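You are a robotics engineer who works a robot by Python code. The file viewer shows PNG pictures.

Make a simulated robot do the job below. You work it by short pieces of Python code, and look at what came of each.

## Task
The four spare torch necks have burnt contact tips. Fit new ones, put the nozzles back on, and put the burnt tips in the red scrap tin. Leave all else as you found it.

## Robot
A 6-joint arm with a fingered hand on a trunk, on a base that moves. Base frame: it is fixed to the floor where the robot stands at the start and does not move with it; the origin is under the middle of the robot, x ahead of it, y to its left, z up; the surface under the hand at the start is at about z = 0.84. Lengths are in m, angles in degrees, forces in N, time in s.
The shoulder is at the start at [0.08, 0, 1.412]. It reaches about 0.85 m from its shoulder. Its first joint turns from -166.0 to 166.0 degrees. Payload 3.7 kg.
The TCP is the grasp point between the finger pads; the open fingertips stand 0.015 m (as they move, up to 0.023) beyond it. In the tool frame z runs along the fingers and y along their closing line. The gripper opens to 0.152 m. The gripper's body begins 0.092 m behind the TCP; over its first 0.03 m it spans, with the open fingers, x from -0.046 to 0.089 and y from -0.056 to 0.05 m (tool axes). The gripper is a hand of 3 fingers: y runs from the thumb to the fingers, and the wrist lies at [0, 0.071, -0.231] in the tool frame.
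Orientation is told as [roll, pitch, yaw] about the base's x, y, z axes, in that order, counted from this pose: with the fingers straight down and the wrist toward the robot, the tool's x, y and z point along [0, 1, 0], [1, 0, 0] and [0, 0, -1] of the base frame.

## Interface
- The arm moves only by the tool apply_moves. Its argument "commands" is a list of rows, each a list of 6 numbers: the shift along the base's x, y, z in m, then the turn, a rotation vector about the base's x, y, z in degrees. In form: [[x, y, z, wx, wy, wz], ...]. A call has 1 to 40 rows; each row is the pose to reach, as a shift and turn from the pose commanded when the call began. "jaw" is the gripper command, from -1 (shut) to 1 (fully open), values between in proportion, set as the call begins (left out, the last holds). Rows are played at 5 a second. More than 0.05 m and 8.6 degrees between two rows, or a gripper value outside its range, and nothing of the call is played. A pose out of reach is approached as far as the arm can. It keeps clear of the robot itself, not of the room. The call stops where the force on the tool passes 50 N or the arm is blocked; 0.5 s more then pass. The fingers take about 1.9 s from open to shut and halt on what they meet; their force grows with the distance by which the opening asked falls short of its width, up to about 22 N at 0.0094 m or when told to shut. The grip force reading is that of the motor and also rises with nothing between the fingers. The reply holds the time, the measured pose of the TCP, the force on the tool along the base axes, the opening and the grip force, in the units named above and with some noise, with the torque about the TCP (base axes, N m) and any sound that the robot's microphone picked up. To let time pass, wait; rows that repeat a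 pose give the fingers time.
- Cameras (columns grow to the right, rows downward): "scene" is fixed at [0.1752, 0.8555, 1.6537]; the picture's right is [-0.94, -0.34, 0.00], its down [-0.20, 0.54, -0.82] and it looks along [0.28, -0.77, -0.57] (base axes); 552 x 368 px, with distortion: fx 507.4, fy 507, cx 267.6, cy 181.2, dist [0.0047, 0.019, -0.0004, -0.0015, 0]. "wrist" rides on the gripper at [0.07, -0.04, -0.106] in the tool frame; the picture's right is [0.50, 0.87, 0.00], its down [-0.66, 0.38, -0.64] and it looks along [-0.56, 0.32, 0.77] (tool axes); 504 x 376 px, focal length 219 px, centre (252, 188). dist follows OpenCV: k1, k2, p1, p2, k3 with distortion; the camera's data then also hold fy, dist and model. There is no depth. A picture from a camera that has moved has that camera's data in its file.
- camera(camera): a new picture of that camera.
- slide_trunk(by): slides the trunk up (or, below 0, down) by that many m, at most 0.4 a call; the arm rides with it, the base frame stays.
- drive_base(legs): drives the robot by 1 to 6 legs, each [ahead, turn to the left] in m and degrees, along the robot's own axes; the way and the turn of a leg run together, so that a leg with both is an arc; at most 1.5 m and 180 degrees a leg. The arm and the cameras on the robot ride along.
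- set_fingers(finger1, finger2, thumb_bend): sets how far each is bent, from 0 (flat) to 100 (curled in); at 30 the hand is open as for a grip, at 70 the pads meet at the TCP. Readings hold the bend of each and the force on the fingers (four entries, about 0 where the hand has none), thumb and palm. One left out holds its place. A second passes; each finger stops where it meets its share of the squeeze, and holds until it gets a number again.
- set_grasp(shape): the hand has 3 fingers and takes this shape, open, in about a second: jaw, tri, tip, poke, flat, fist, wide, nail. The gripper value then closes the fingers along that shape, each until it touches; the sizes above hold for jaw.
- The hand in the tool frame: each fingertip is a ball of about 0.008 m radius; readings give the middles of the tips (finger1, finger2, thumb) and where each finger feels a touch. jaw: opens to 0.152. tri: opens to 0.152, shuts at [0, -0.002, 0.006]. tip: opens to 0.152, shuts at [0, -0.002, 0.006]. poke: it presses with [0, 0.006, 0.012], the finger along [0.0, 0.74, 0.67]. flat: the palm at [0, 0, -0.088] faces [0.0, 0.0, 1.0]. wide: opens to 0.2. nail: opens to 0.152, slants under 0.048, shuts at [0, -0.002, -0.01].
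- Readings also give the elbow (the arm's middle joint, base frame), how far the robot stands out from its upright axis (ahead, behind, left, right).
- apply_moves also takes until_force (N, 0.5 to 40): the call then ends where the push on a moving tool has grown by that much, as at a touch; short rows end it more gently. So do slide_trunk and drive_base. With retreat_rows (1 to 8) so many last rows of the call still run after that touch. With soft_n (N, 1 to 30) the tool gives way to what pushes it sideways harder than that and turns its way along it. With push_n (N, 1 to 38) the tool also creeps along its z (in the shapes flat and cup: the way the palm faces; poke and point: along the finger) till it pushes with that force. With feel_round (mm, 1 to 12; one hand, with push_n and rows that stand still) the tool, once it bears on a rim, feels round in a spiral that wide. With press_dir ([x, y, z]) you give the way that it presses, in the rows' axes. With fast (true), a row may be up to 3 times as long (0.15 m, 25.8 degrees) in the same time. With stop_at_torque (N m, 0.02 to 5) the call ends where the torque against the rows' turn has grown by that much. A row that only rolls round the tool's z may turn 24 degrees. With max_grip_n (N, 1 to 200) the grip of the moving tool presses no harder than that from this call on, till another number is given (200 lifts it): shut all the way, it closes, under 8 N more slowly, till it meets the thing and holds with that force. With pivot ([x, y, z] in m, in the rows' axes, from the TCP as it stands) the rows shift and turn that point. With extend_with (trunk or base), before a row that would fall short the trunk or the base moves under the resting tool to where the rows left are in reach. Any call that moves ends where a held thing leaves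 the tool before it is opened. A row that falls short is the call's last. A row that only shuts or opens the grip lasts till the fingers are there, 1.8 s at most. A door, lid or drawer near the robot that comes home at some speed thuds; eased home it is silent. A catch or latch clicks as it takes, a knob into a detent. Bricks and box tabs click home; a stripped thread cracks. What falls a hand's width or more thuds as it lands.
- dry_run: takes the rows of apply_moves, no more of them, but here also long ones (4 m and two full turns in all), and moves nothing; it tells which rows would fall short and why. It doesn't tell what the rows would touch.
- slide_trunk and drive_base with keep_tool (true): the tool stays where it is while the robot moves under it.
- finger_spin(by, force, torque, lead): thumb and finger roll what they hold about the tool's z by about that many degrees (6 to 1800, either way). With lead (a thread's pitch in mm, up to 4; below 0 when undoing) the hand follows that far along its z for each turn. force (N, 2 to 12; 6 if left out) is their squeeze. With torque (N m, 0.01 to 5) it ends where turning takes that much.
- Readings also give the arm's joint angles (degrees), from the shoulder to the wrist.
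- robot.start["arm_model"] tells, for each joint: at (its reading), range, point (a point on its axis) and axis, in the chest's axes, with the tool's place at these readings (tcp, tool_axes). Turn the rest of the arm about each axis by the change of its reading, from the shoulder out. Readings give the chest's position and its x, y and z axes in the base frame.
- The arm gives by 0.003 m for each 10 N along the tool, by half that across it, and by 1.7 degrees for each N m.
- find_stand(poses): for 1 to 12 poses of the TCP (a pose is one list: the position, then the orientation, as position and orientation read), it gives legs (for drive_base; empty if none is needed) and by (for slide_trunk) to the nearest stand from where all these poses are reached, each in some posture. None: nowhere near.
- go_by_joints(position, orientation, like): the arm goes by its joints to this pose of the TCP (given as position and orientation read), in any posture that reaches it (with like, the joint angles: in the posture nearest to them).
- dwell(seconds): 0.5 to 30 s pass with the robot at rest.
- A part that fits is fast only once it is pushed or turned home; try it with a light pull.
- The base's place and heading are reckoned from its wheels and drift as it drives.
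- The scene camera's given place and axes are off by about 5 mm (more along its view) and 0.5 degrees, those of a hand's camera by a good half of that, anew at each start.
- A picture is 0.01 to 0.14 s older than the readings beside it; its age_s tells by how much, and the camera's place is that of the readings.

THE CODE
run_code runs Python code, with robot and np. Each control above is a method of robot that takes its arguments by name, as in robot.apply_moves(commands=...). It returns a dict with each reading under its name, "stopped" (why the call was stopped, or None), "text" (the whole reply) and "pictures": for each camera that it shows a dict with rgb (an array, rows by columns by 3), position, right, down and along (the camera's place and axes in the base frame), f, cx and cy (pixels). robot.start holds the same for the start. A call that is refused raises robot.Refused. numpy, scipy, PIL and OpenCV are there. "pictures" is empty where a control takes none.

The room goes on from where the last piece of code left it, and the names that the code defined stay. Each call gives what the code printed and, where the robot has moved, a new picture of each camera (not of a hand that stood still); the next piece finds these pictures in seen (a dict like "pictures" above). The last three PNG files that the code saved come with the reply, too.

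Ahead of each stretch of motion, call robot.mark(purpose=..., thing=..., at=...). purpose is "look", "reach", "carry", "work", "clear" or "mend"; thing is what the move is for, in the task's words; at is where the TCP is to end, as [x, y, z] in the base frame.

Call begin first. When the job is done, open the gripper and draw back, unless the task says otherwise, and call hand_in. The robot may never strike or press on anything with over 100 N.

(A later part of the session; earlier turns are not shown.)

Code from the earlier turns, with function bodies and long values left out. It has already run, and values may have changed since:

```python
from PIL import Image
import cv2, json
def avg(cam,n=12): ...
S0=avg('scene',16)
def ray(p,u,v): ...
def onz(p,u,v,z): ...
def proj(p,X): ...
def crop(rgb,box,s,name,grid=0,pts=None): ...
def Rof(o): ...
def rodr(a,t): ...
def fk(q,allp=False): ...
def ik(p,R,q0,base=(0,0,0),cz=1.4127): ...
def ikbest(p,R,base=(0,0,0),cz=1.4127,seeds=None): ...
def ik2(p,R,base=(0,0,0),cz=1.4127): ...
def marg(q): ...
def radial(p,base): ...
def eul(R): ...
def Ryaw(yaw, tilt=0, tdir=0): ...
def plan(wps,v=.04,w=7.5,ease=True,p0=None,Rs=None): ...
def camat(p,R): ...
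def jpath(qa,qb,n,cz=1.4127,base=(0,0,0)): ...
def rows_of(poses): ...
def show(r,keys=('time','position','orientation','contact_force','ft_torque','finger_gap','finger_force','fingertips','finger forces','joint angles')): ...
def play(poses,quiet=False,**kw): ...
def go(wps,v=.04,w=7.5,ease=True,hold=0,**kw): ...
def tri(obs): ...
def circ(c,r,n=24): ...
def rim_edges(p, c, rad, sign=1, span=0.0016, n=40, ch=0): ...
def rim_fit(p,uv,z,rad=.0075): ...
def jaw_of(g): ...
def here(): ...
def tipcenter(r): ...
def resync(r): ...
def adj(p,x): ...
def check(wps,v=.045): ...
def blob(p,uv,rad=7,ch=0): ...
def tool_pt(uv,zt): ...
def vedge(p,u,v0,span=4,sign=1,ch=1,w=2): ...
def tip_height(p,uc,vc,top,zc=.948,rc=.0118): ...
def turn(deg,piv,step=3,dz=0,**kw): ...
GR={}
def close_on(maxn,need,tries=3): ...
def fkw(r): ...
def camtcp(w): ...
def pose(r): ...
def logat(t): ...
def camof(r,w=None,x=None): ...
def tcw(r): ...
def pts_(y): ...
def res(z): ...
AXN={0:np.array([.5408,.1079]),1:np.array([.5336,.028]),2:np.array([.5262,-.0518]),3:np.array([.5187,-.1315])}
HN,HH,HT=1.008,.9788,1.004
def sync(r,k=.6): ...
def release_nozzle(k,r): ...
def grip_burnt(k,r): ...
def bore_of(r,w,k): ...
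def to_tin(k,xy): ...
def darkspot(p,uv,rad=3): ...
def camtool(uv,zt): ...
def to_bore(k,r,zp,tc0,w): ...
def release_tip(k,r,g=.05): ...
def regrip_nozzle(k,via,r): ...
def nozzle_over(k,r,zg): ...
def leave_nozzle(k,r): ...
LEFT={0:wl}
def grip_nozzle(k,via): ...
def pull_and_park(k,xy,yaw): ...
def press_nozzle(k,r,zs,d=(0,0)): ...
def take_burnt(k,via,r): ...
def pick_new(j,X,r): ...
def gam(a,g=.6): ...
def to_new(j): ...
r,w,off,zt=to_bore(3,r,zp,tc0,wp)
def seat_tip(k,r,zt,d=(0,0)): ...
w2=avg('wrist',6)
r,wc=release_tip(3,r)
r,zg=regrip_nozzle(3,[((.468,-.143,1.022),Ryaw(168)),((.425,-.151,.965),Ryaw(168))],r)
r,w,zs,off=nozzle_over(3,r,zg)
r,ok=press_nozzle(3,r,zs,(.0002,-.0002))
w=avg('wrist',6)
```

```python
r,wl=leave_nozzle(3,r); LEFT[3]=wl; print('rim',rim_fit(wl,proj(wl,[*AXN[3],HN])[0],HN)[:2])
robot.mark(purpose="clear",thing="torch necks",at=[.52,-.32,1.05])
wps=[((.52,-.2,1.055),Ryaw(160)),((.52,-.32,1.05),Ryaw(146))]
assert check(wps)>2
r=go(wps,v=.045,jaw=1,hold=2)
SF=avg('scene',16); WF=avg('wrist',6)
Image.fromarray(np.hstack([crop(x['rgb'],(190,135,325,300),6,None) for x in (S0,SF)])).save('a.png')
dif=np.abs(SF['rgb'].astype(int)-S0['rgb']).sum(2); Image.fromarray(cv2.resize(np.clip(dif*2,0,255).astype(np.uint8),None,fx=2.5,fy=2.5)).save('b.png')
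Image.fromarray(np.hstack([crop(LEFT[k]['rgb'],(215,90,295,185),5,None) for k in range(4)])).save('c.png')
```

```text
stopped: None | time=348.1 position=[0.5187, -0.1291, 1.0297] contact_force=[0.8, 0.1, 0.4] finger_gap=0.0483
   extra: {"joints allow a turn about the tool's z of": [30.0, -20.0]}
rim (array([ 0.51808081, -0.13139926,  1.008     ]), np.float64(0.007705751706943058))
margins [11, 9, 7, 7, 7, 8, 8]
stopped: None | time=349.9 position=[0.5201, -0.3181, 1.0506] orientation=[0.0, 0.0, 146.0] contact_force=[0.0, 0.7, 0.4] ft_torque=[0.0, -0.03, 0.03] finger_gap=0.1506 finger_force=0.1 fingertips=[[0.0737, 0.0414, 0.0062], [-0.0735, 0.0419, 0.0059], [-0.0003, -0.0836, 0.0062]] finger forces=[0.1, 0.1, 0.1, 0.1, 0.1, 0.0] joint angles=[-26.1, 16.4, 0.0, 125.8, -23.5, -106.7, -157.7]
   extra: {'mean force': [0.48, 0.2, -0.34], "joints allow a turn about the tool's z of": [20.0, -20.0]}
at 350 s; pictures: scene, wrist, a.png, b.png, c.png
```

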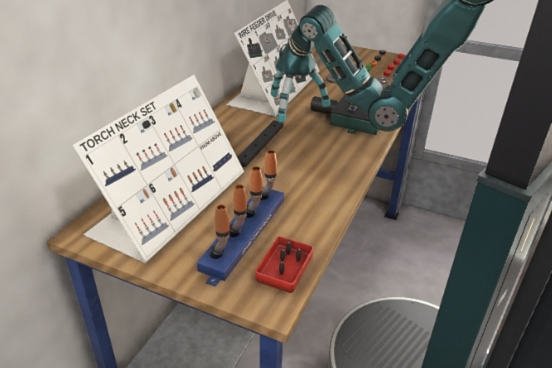

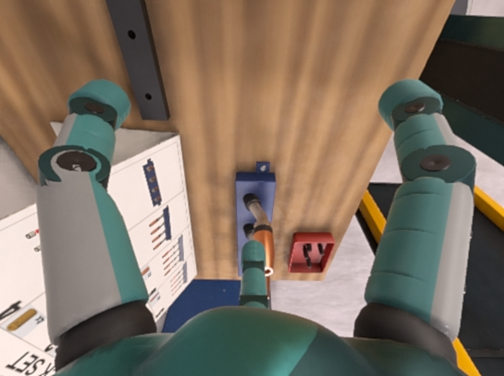

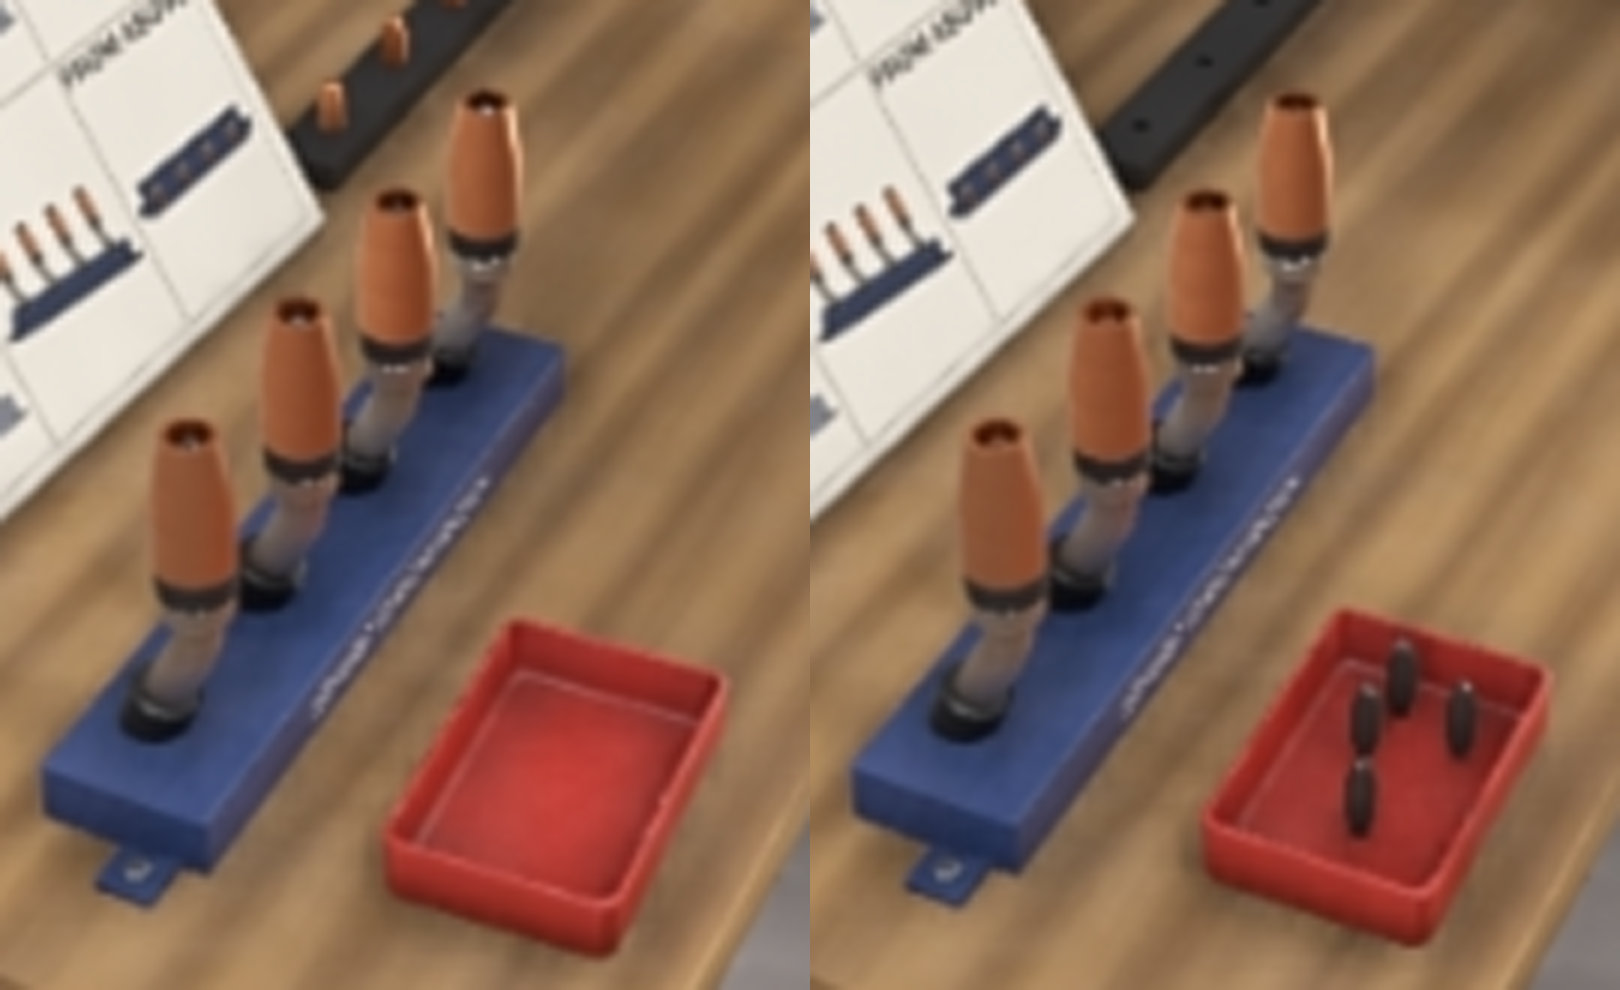

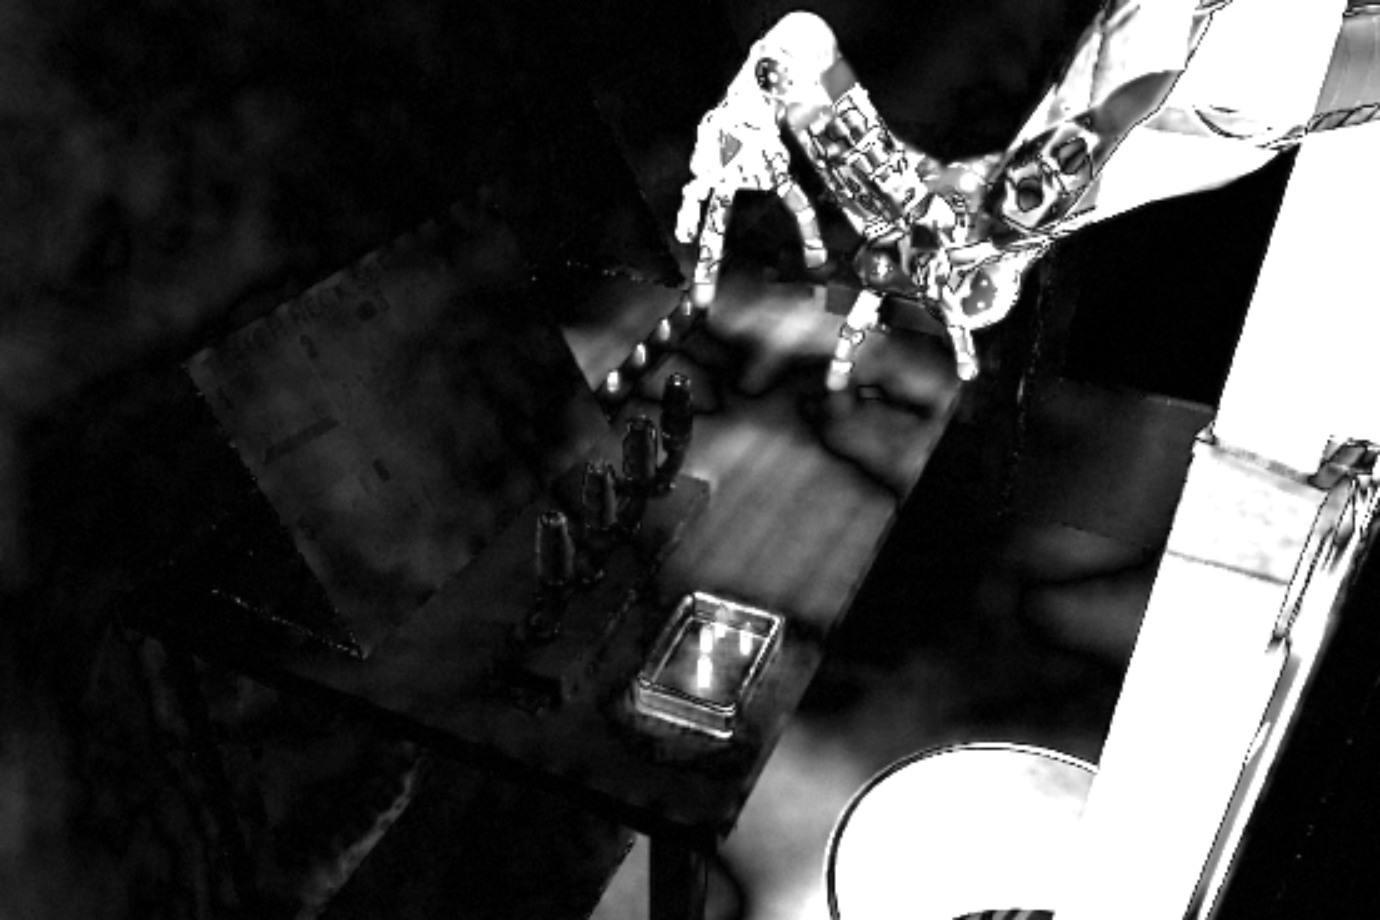

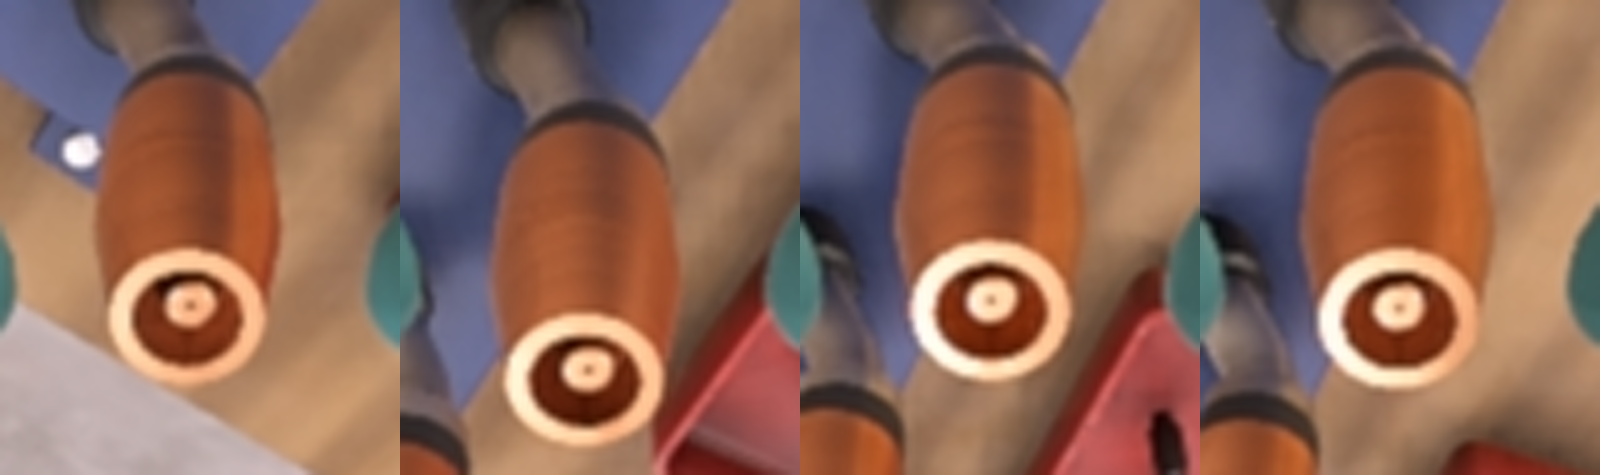

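Request:
hand_in()

```text
Handed in.
```

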